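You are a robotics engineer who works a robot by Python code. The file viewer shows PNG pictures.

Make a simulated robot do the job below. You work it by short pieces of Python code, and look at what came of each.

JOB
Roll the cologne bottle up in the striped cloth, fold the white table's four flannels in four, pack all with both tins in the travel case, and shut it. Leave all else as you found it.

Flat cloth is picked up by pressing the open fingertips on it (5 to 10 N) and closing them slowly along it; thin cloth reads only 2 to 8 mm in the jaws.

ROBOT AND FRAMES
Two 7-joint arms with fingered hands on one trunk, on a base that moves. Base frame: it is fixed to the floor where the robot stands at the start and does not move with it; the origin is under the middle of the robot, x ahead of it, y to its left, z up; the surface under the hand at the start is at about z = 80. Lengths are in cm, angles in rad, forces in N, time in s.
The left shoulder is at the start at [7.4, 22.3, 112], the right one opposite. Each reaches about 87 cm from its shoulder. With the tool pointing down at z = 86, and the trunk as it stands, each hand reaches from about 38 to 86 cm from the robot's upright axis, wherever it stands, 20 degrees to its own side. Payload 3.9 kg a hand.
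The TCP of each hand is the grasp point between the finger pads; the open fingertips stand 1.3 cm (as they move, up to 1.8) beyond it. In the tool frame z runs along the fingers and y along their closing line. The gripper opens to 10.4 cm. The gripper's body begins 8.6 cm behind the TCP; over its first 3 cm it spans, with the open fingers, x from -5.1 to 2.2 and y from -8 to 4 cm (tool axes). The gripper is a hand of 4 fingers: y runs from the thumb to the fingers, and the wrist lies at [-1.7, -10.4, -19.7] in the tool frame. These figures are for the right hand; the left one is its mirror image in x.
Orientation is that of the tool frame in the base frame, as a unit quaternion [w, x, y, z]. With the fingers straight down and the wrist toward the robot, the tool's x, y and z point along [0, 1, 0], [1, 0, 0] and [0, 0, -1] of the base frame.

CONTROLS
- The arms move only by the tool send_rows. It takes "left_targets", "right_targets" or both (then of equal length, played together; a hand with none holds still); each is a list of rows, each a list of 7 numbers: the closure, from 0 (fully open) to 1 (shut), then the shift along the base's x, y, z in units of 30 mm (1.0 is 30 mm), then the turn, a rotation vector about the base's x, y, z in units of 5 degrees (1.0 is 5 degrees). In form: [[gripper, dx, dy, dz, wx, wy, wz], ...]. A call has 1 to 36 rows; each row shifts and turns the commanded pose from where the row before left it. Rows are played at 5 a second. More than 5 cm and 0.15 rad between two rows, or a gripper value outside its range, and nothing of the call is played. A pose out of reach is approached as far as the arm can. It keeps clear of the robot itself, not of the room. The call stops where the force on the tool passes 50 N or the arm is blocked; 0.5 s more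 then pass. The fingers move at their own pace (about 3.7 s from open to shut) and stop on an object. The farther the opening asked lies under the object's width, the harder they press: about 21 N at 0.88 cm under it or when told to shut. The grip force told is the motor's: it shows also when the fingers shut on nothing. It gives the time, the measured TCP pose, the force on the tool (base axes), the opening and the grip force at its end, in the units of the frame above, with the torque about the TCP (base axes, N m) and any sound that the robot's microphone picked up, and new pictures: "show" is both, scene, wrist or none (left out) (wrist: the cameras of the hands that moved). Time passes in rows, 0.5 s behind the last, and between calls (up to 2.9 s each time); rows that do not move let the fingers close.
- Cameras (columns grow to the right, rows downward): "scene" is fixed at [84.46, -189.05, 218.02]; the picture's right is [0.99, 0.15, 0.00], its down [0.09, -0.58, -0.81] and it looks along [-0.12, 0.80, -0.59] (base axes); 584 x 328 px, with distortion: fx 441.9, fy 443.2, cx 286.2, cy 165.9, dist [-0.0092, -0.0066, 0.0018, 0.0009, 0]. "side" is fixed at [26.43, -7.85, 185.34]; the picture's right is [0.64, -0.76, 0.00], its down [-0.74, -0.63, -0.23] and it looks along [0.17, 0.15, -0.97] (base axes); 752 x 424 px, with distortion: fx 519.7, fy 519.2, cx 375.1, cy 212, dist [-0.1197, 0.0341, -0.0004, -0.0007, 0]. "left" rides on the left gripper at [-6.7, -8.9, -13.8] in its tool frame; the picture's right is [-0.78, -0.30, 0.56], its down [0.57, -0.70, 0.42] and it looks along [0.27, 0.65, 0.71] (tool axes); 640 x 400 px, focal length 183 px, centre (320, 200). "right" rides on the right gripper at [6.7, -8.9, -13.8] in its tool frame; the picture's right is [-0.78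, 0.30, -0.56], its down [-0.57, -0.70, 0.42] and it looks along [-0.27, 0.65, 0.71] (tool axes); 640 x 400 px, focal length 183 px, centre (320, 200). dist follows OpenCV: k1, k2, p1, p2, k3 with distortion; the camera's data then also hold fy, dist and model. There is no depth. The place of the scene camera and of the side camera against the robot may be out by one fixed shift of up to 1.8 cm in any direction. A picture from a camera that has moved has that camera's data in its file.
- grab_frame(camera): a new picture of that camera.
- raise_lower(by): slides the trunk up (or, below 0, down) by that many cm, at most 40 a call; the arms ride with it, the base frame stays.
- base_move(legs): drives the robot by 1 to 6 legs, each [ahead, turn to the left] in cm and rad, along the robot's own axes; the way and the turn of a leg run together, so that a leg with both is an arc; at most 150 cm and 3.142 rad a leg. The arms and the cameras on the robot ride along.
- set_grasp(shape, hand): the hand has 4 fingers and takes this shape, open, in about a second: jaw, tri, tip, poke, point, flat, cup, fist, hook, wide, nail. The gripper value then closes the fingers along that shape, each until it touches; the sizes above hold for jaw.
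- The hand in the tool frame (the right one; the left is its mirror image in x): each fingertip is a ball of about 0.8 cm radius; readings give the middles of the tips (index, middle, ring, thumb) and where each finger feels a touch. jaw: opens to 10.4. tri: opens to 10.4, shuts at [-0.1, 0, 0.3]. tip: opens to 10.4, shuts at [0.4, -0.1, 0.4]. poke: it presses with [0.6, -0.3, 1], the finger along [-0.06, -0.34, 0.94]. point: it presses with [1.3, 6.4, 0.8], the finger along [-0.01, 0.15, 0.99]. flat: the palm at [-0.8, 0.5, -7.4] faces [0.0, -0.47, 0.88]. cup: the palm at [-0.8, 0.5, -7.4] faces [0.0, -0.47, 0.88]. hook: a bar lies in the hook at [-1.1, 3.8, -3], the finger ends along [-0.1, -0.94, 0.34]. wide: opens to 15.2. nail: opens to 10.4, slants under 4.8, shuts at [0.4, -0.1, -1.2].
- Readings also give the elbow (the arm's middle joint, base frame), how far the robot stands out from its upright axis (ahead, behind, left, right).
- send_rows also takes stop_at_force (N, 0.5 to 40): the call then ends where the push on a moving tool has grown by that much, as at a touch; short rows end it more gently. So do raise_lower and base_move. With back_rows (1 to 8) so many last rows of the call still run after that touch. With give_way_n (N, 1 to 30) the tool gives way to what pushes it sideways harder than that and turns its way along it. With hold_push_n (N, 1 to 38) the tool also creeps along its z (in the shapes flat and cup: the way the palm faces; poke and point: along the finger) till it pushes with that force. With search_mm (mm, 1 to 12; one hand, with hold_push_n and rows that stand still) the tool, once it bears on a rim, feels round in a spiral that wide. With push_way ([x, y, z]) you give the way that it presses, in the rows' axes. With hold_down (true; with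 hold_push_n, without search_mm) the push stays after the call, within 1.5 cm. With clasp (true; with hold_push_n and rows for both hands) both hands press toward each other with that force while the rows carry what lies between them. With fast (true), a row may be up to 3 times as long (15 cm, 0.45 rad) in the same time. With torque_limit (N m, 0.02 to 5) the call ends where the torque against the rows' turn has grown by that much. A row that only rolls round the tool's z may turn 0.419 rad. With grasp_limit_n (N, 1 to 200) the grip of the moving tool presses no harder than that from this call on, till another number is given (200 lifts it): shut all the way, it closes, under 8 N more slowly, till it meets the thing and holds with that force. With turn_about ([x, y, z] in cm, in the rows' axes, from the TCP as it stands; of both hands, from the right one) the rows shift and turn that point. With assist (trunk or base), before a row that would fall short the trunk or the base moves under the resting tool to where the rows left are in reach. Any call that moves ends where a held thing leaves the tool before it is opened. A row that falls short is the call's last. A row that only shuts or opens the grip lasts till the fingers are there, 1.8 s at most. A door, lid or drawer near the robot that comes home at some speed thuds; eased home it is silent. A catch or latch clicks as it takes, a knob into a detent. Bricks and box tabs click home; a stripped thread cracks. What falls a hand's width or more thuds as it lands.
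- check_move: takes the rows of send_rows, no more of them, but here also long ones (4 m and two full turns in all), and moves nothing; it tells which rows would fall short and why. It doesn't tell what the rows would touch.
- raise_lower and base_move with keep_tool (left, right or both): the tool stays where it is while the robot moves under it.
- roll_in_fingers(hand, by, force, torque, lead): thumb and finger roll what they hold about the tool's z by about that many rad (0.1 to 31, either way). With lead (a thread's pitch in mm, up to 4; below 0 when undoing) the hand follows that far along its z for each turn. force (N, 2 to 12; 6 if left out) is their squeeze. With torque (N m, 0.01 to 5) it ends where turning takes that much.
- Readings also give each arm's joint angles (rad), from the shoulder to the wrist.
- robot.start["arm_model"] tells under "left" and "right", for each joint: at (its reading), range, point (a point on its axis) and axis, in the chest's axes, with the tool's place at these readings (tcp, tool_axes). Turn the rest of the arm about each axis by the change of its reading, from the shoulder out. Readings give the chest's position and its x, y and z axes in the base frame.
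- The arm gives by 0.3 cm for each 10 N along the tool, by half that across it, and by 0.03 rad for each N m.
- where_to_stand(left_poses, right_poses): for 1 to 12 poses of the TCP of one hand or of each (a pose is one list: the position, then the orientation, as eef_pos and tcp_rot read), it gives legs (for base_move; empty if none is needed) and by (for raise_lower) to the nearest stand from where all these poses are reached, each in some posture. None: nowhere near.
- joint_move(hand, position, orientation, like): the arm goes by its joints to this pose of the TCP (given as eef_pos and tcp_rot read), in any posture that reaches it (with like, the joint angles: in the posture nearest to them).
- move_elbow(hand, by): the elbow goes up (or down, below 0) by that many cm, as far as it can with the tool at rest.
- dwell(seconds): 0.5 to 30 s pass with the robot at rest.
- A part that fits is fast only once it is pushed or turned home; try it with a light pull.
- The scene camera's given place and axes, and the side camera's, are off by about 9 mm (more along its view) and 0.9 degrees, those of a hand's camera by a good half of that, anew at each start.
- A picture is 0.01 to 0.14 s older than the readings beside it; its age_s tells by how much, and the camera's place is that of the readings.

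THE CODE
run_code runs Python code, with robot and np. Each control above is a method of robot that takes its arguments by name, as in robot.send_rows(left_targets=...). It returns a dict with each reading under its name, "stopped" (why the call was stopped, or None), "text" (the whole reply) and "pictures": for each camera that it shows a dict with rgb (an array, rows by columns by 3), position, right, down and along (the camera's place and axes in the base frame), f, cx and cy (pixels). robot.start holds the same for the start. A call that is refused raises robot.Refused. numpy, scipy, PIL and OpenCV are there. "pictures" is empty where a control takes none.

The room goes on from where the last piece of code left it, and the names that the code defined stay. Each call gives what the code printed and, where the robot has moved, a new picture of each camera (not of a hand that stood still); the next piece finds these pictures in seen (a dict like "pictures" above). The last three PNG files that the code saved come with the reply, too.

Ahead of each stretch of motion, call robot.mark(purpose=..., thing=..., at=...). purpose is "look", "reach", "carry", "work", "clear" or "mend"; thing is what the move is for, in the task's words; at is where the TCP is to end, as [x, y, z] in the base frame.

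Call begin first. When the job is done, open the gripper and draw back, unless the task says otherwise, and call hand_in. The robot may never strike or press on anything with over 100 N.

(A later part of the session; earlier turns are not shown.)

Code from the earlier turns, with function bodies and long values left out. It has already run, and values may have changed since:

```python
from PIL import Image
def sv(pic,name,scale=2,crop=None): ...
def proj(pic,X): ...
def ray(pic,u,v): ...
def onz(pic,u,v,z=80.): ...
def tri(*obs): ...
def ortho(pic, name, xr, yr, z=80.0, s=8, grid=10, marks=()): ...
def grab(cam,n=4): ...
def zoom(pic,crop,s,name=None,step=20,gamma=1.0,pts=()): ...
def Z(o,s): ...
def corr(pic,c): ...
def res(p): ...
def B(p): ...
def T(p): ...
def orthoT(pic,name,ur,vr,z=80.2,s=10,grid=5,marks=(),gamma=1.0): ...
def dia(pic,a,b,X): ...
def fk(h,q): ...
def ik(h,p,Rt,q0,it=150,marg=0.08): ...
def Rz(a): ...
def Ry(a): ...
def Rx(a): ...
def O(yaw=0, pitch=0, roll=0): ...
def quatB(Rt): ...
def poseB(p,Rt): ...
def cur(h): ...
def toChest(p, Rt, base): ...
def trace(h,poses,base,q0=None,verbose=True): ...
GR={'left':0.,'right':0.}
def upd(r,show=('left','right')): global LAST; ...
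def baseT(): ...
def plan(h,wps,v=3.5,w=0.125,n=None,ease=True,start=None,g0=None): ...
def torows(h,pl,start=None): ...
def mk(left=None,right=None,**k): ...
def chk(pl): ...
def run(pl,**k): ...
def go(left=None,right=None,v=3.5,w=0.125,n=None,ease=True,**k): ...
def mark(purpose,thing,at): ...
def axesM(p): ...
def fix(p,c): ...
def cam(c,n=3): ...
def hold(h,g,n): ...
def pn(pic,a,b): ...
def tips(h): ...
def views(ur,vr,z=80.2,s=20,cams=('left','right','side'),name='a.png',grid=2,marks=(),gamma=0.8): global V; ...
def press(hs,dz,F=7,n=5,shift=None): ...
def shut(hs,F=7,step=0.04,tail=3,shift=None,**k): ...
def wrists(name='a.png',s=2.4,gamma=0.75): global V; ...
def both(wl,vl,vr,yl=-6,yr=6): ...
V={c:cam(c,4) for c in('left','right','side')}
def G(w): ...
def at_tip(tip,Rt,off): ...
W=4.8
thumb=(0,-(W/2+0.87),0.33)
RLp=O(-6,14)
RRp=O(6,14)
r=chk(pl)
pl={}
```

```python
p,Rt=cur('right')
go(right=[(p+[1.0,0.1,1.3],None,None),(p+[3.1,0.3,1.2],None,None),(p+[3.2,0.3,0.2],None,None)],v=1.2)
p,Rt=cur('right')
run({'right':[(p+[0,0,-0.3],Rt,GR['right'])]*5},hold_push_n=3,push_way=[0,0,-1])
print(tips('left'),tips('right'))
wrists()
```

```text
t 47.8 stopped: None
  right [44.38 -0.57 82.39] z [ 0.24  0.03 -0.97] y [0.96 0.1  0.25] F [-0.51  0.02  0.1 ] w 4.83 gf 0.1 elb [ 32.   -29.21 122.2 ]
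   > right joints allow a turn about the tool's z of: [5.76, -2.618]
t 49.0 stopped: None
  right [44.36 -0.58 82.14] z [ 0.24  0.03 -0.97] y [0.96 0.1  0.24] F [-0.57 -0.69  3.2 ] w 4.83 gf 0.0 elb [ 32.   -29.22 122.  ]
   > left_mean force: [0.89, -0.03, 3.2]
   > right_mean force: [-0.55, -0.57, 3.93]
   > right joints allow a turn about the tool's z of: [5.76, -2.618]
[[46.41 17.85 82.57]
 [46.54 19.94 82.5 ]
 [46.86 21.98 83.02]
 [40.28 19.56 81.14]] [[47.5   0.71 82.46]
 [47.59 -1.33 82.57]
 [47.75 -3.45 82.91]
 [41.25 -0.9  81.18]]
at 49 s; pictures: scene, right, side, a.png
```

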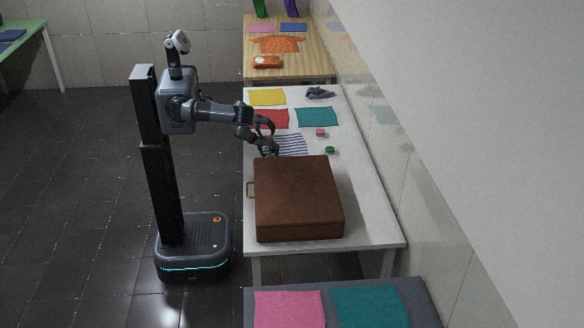

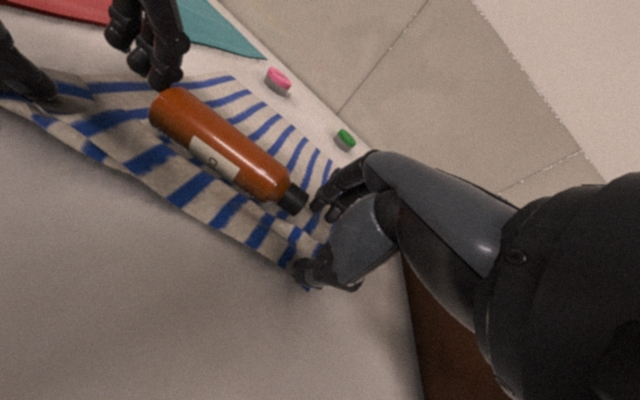

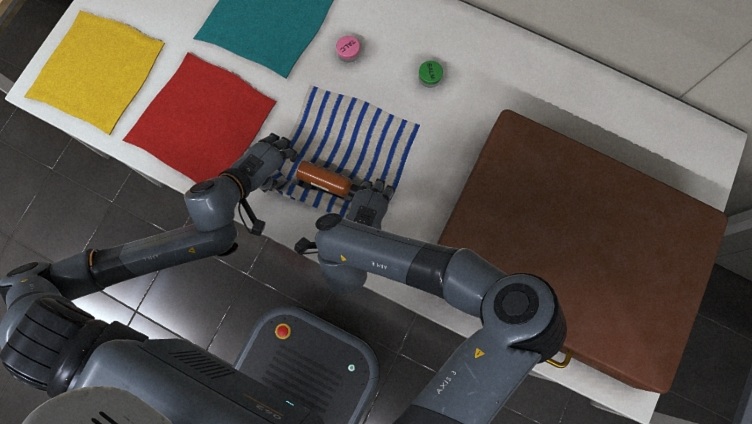

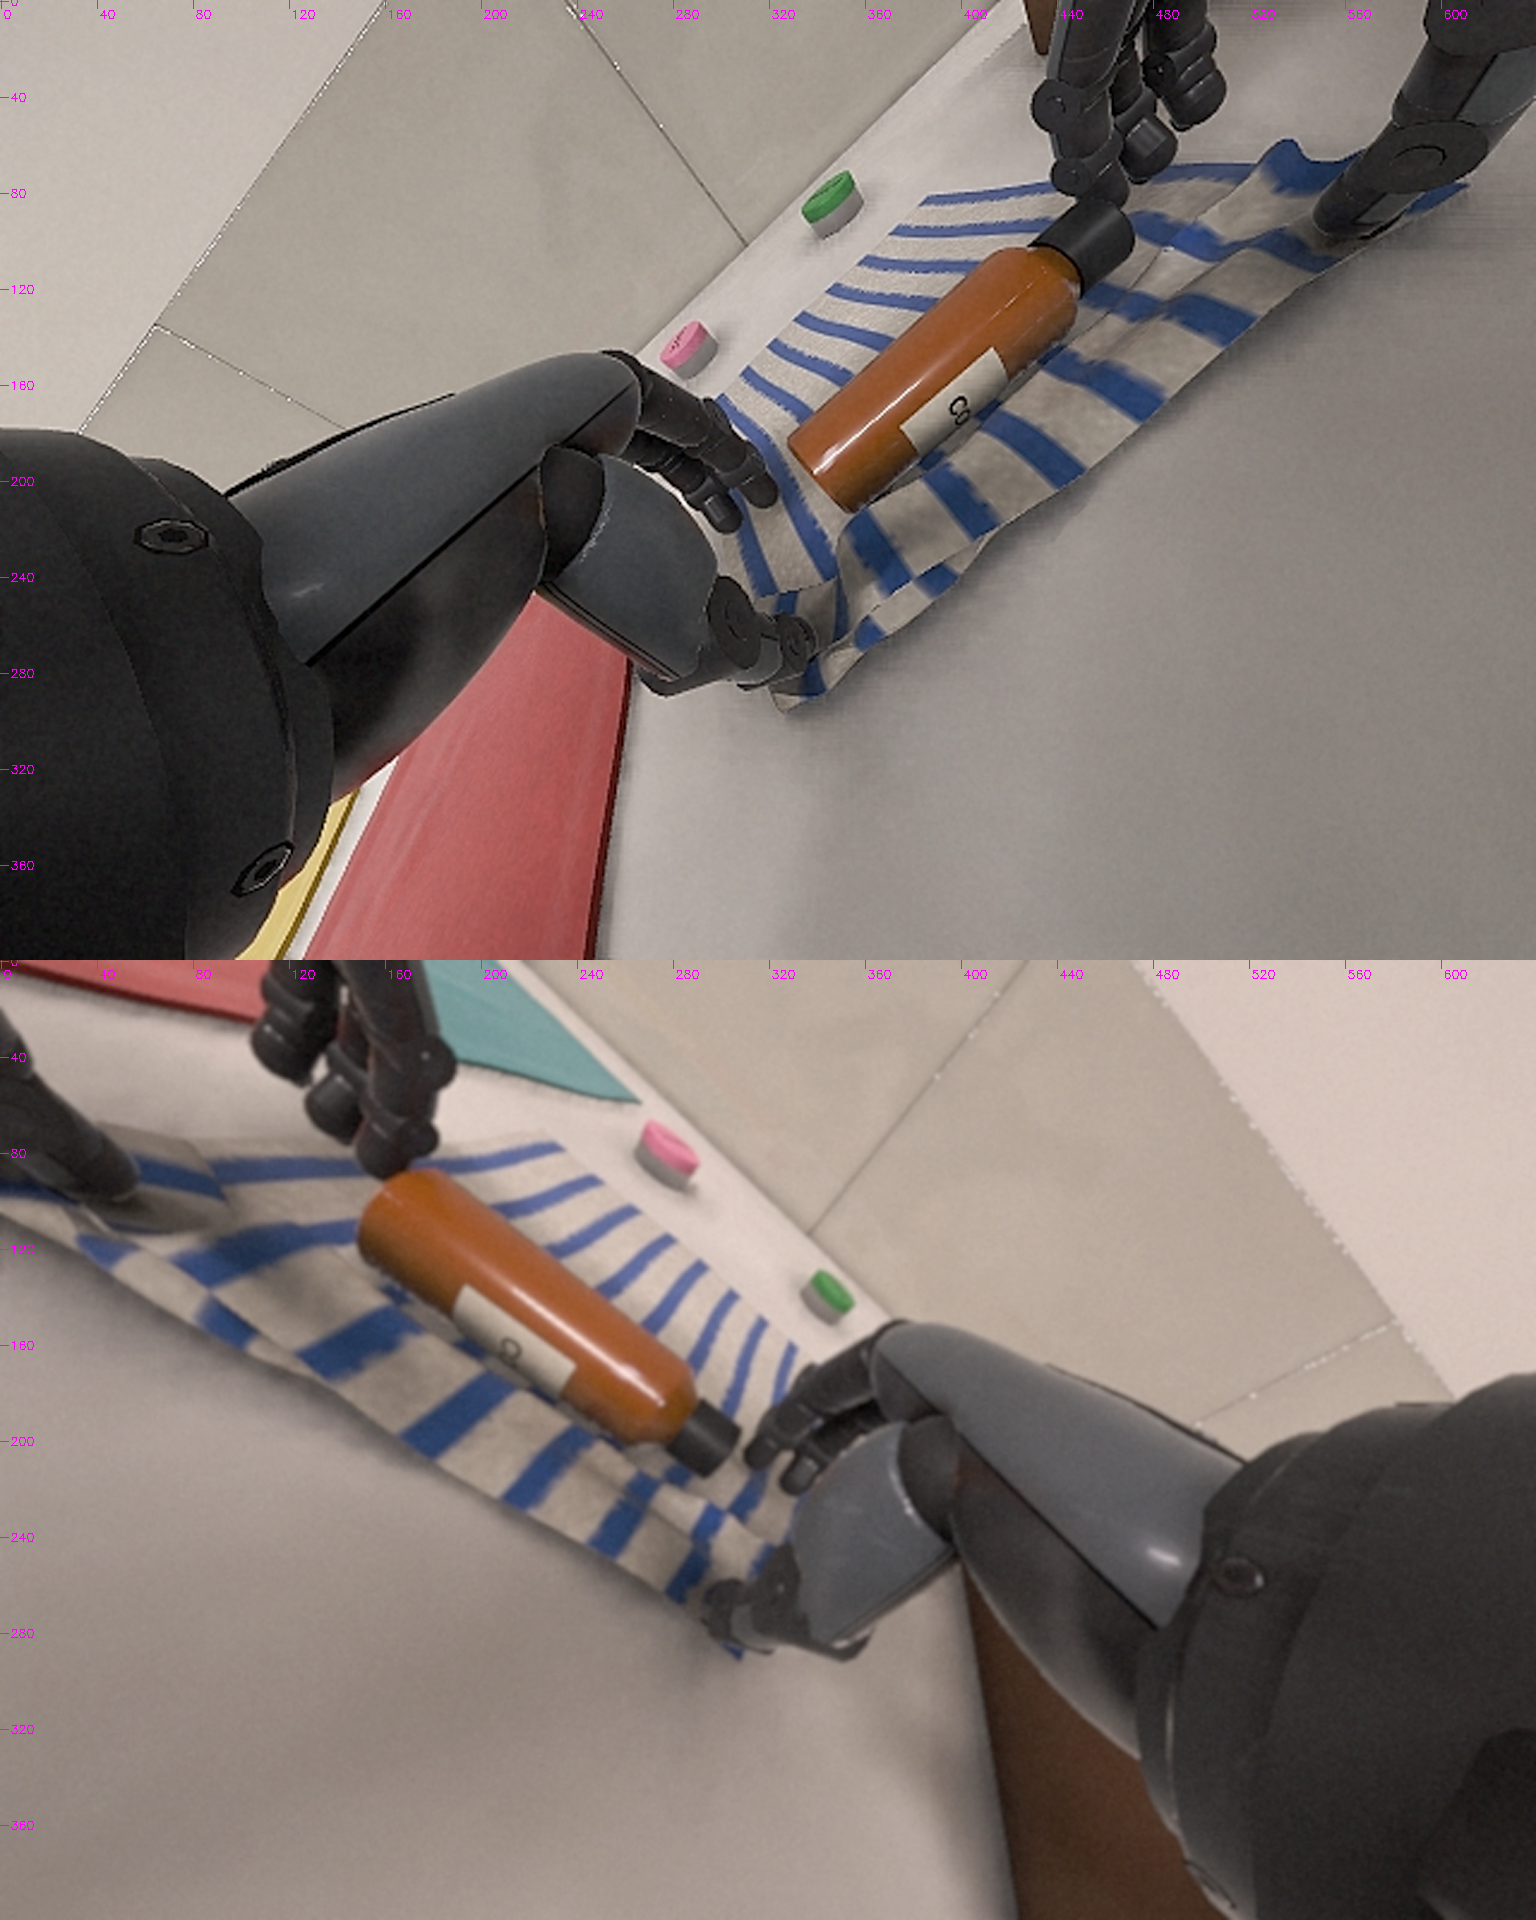

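```python
pl={}
for h,d in(('left',5.8),('right',7.4)):
    p,Rt=cur(h);g=GR[h]
    pl[h]=[(p+[-d*i/11,0,0],Rt,g) for i in range(1,12)]
run(pl,hold_push_n=3,push_way=[0,0,-1])
print(tips('left'),tips('right'))
views((28,70),(-8,26),80.4,18,marks=list(tips('left'))+list(tips('right')),gamma=0.7)
wrists('b.png')
```

```text
t 51.6 stopped: None
  left [37.68 19.23 82.26] z [ 0.23 -0.02 -0.97] y [ 0.97 -0.1   0.23] F [ 1.   -0.13  2.3 ] w 4.7 gf 0.0 elb [ -4.53  43.12 100.3 ]
  right [37.01 -0.6  82.19] z [ 0.24  0.03 -0.97] y [0.96 0.1  0.25] F [ 0.19 -0.05  1.6 ] w 4.9 gf 0.0 elb [ 32.18 -28.52 120.81]
   > left joints allow a turn about the tool's z of: [1.047, -0.873]
   > right joints allow a turn about the tool's z of: [5.585, -0.349]
[[40.7  17.9  82.64]
 [40.82 19.99 82.56]
 [41.14 22.03 83.08]
 [34.56 19.6  81.21]] [[40.14  0.69 82.52]
 [40.23 -1.35 82.63]
 [40.39 -3.47 82.96]
 [33.82 -0.94 81.08]]
at 52 s; pictures: scene, right, left, side, a.png, b.png
```

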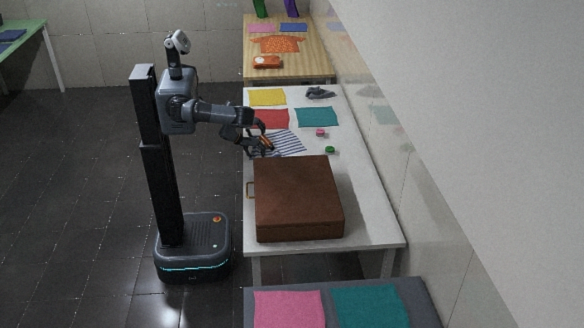

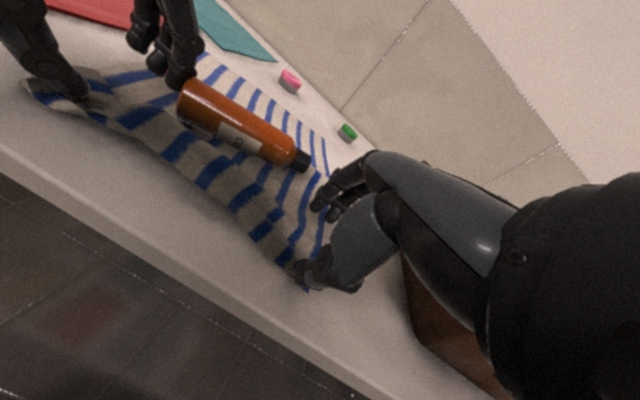

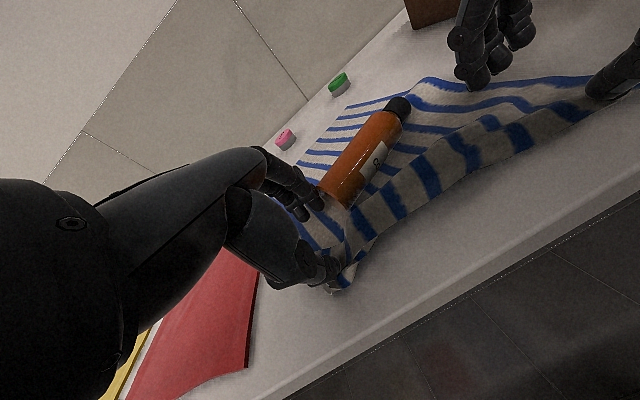

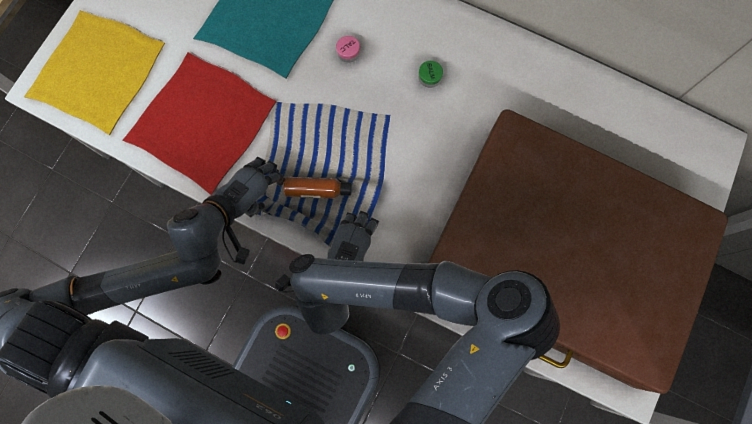

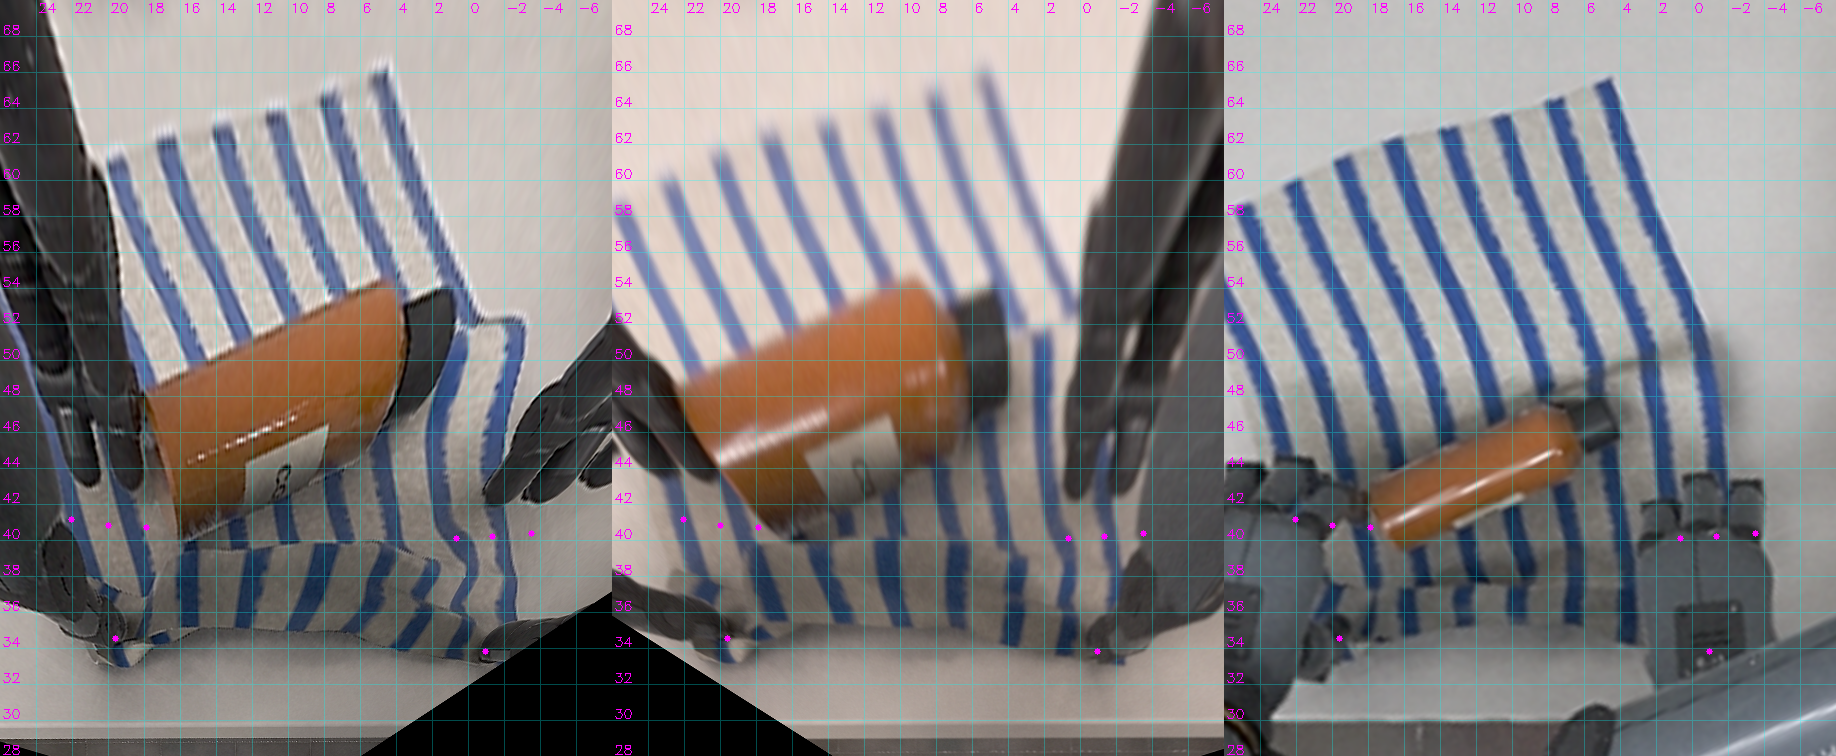

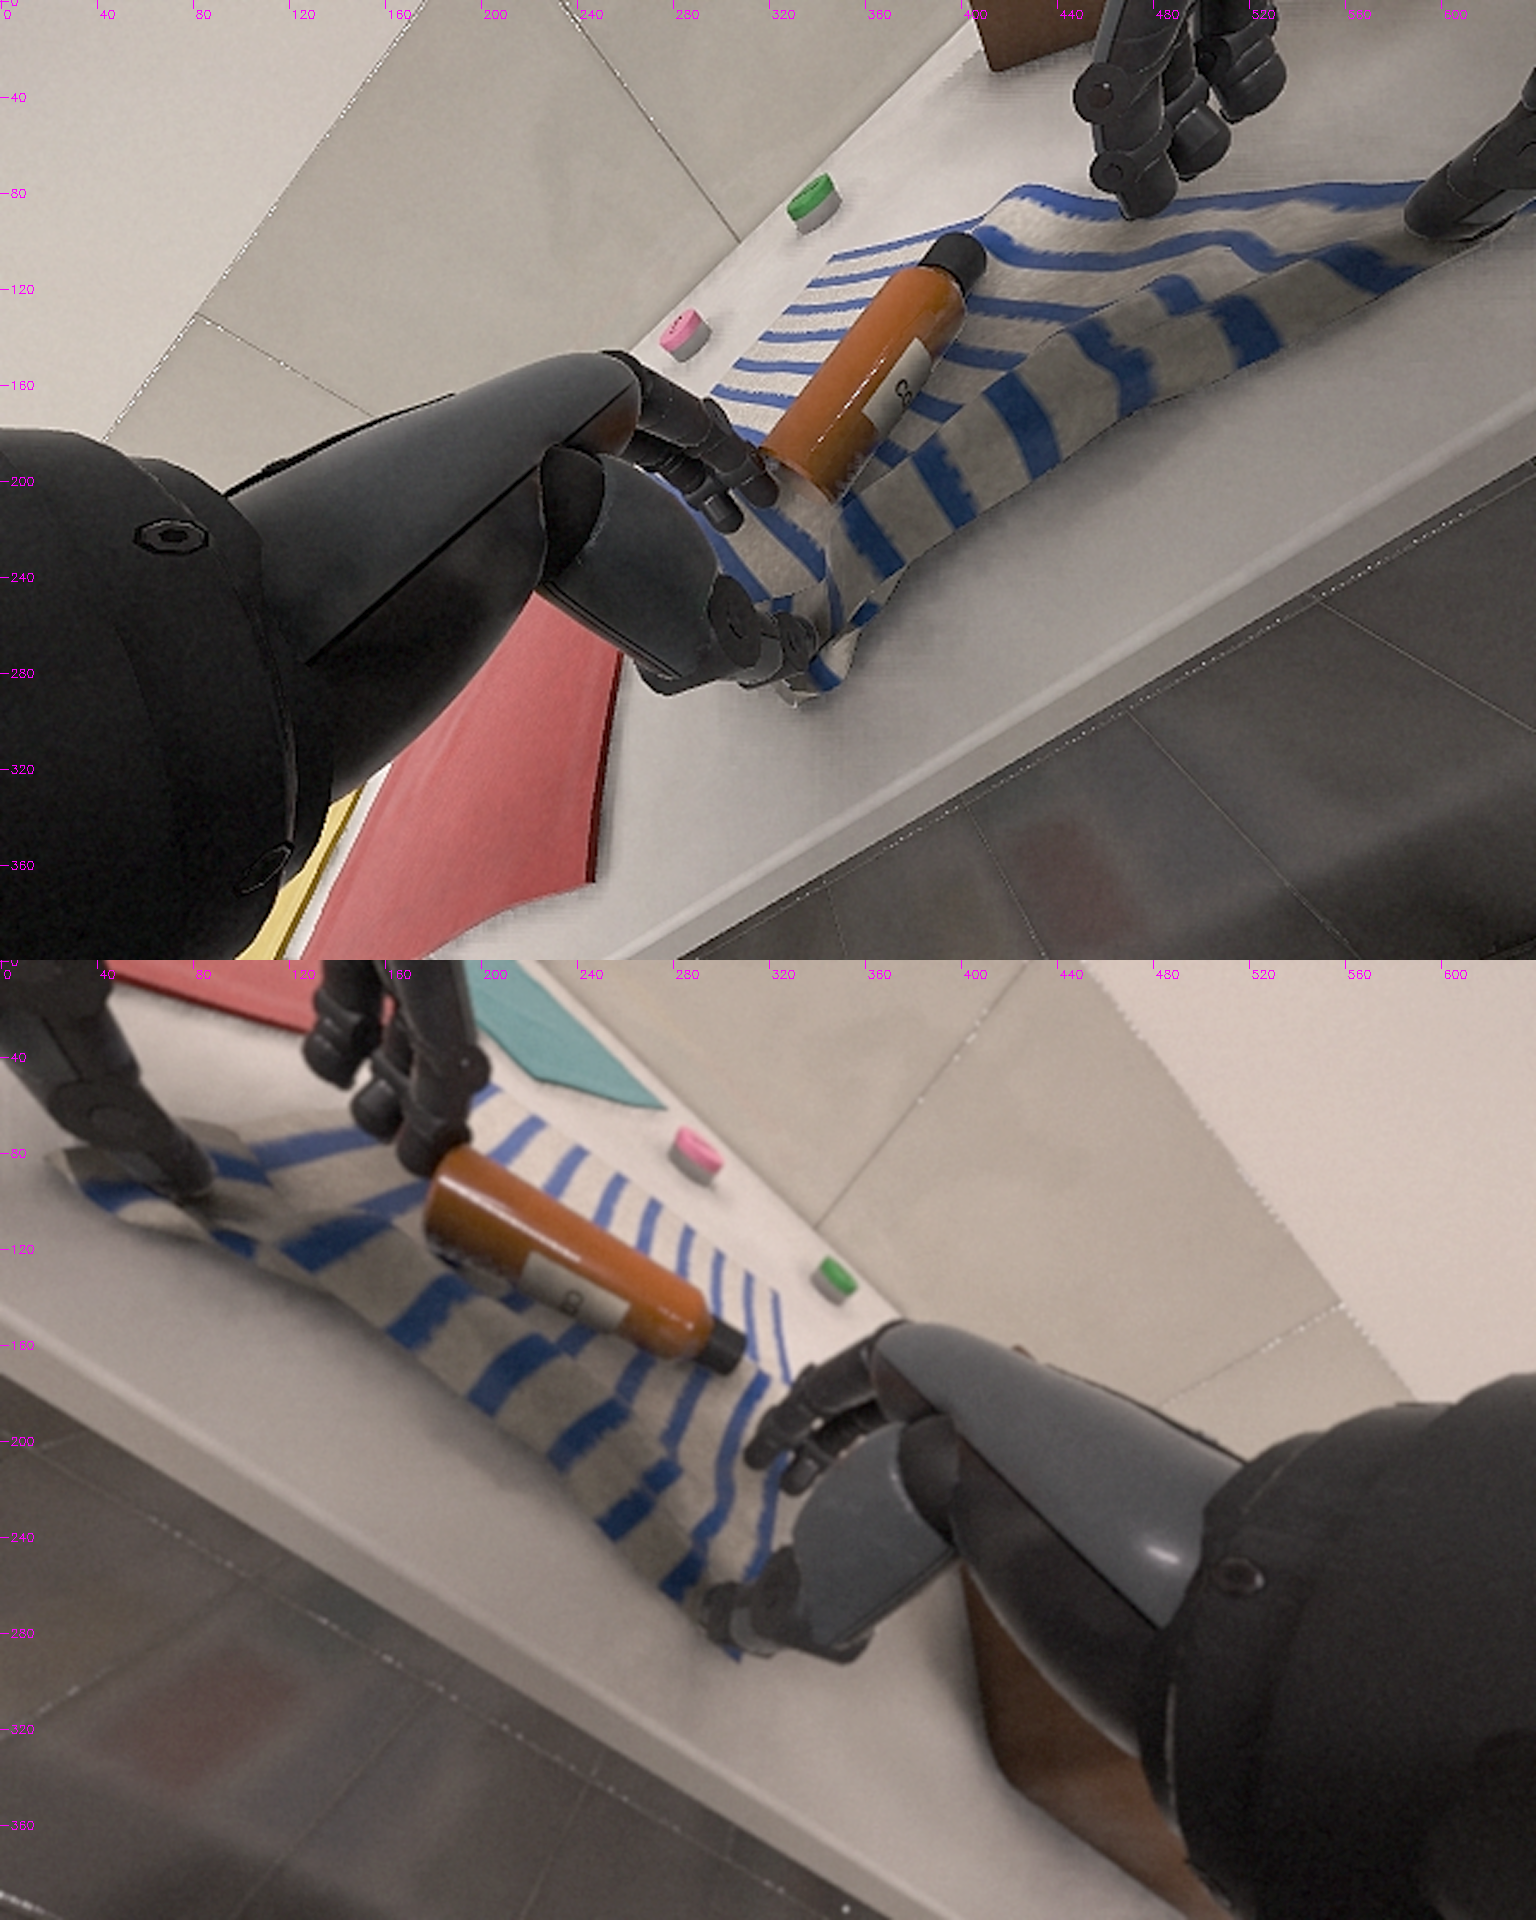

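```python
V={c:cam(c,6) for c in('left','right','side')}
zoom(V['left'],(300,70,560,310),6,'a.png',20,0.55)
zoom(V['right'],(10,50,330,300),5,'b.png',20,0.55)
zoom(V['side'],(230,150,400,270),9,'c.png',10,0.6)
```

```text
at 52 s; pictures: a.png, b.png, c.png
```

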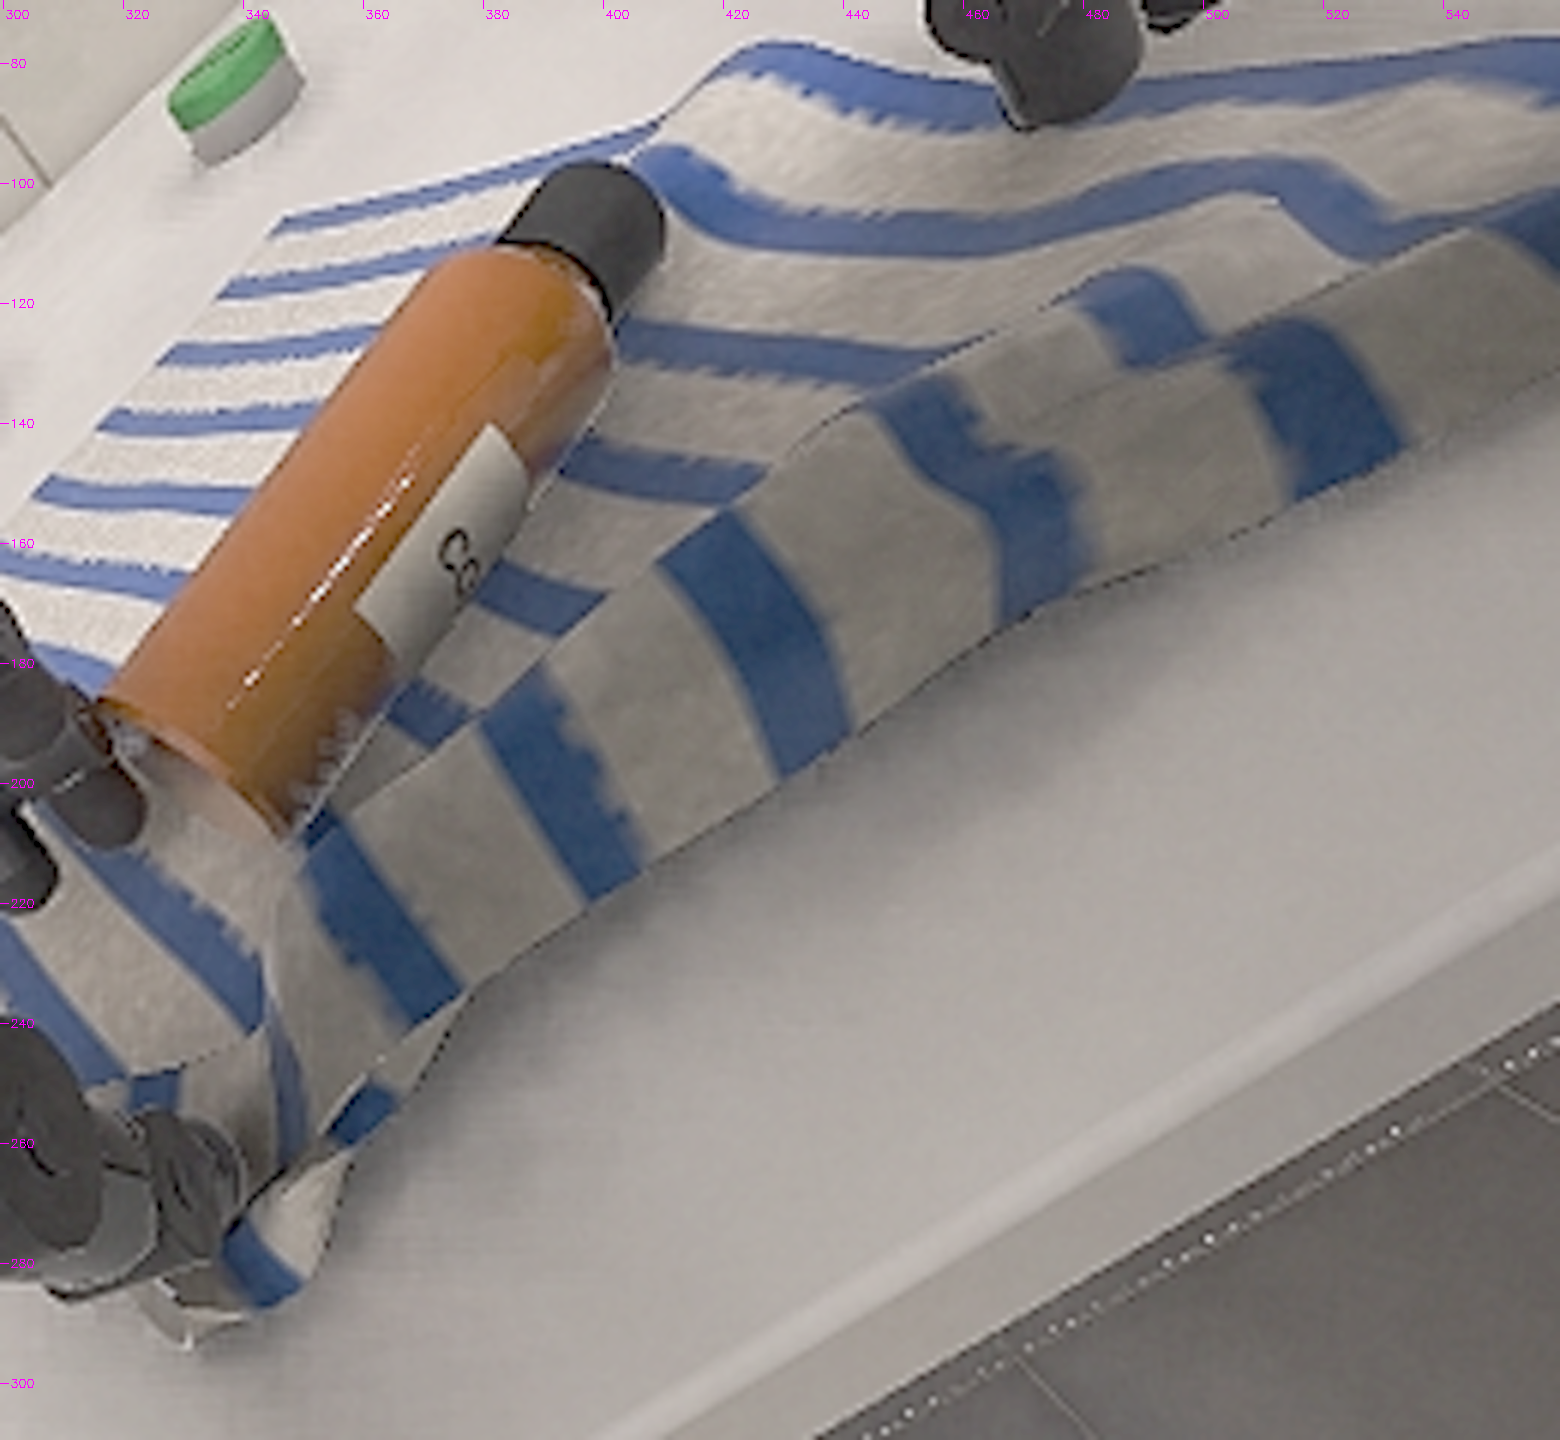

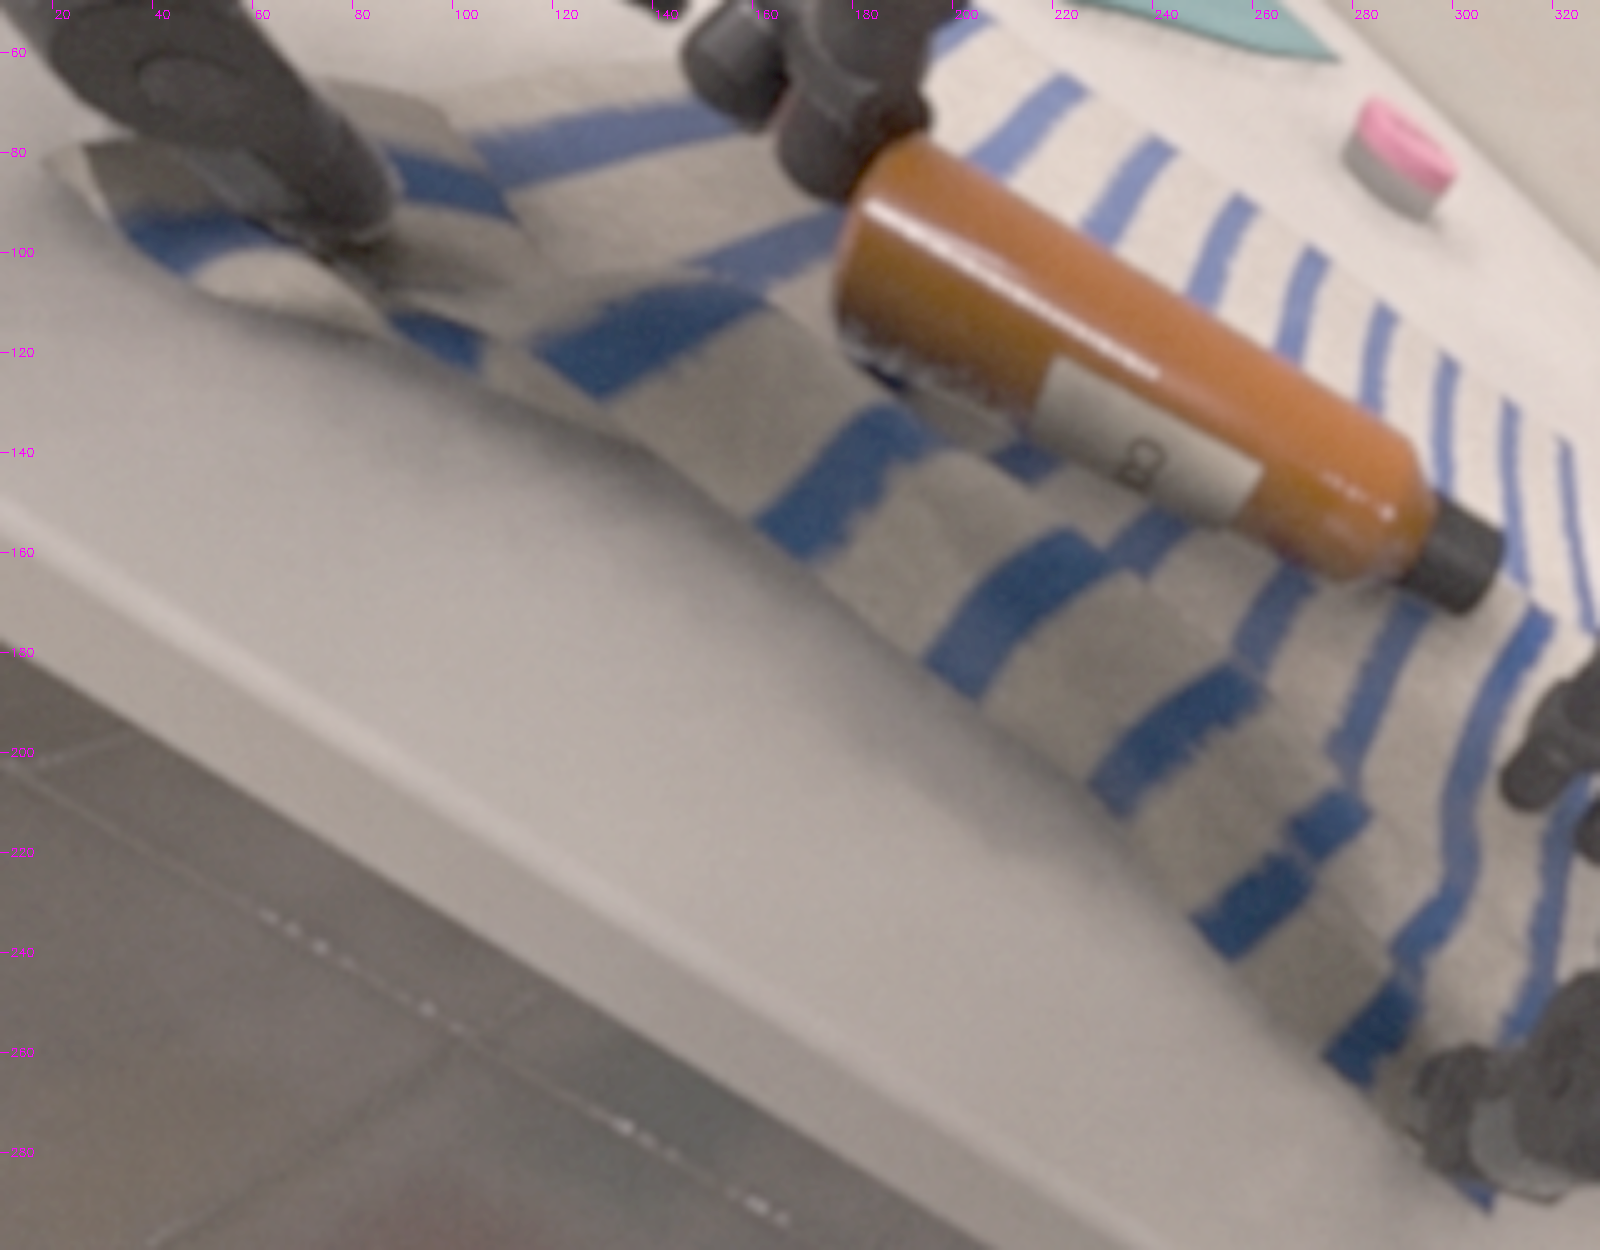

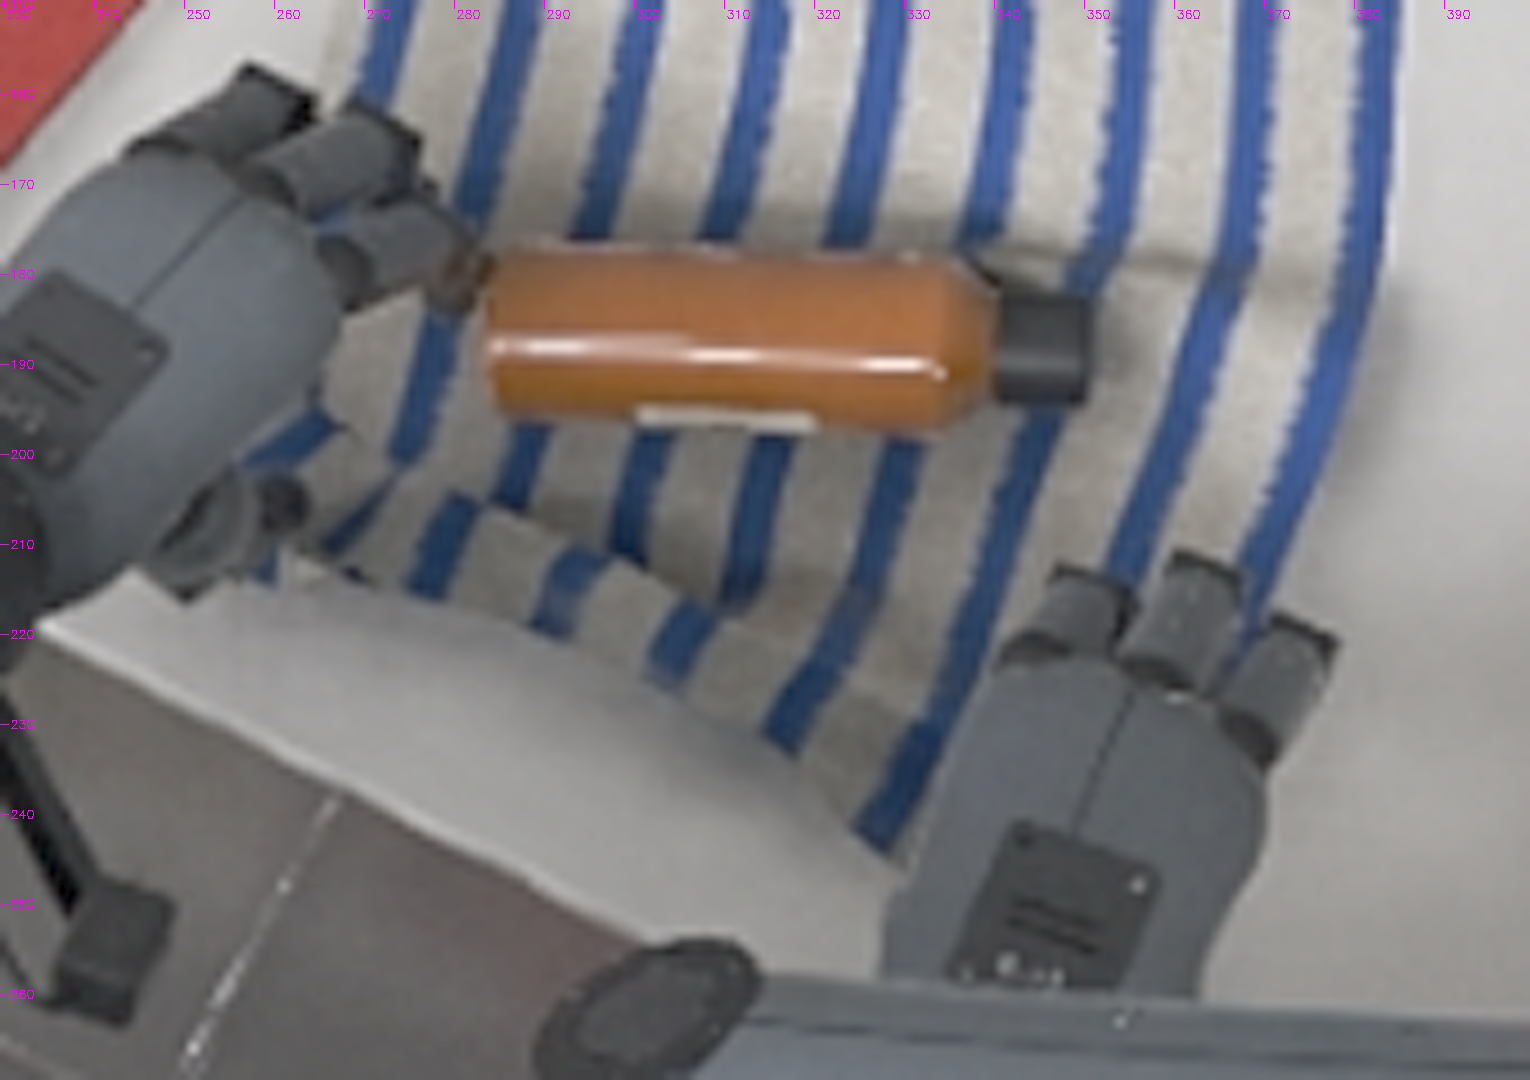

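```python
la=Z((300,70),6);ra=Z((10,50),5);sa=Z((230,150),9)
def t3(l=None,r=None,s=None):
    o=[(V[c],*f(*x)) for c,f,x in(('left',la,l),('right',ra,r),('side',sa,s)) if x is not None]
    X,e=tri(*o);return T(X),e
print('crest3',t3((318,835),(735,292),(462,497)));print('edge3',t3((435,1012),(565,375),(425,595)))
print('crest4',t3((510,688),(905,422),(590,553)));print('edge4',t3((617,888),(780,542),(550,630)))
print('crest5',t3((695,533),(1085,542),(700,605)));print('edge5',t3((815,757),(950,682),(665,685)))
print('crest6',t3((900,390),(1250,675),(845,610)));print('edge6',t3((1040,610),(1105,802),(780,745)))
print('edge7',t3((1350,475),(1212,940),(872,842)))
print('cap',T(onz(V['side'],*sa(1088,348),82.2)),'base',T(onz(V['side'],*sa(485,335),82.2)))
```

```text
crest3 (array([36.74, 15.31, 82.92]), [0.11, 0.24, 0.17])
edge3 (array([34.49, 15.4 , 81.62]), [0.18, 0.23, 0.24])
crest4 (array([36.76, 12.2 , 82.98]), [0.19, 0.46, 0.36])
edge4 (array([35.18, 12.66, 80.64]), [0.21, 0.25, 0.23])
crest5 (array([36.89,  9.28, 83.12]), [0.22, 0.32, 0.24])
edge5 (array([35.32,  9.7 , 80.23]), [0.19, 0.2, 0.16])
crest6 (array([38.1 ,  6.15, 82.13]), [0.67, 0.33, 0.54])
edge6 (array([35.28,  6.64, 80.14]), [0.23, 0.19, 0.15])
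edge7 (array([34.29,  3.75, 80.15]), [0.17, 0.21, 0.14])
cap [46.56  4.23 82.2 ] base [40.61 16.84 82.2 ]
at 52 s; pictures: none, as the robot has not moved
```

```python
pL,RL=cur('left');pR,RR_=cur('right')
W=5.8;Rr_=O(10,0);th=tips('right')[3]
pr=at_tip(th,Rr_,(-0.05,-(W/2+0.87),0.3));pr[2]=81.5
mark('mend','striped cloth',(36.5,18,82))
pl=mk(left=[(pL+[-0.2,0.3,2.0],None,None),((36.4,18.3,85.3),O(-4,6),G(3.6))],right=[(pr,Rr_,G(W))],v=1.0,w=0.06)
run(pl)
print(tips('left'),tips('right'))
V={c:cam(c,6) for c in('left','right','side')}
zoom(V['left'],(260,70,560,330),5,'a.png',20,0.55)
zoom(V['right'],(10,30,330,300),5,'b.png',20,0.55)
zoom(V['side'],(230,150,400,270),9,'c.png',10,0.6)
```

```text
t 53.4 stopped: None
  left [36.39 18.28 85.15] z [ 0.11 -0.01 -0.99] y [ 0.99 -0.07  0.11] F [-0.05  0.22  0.1 ] w 3.68 gf 0.0 elb [ -2.04  43.68 100.19]
  right [37.53 -0.17 81.38] z [-0.  0. -1.] y [ 0.99  0.17 -0.  ] F [0.02 0.1  0.3 ] w 5.79 gf 0.0 elb [ 31.73 -29.87 123.01]
   > left joints allow a turn about the tool's z of: [5.236, -0.873]
   > right joints allow a turn about the tool's z of: [5.76, -2.618]
[[38.72 17.27 85.14]
 [39.08 19.16 85.06]
 [39.18 21.27 85.4 ]
 [33.8  18.48 84.62]] [[41.03  1.41 80.95]
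 [41.37 -0.58 81.02]
 [41.69 -2.8  81.35]
 [33.69 -0.81 81.04]]
at 53 s; pictures: scene, right, left, side, a.png, b.png, c.png
```

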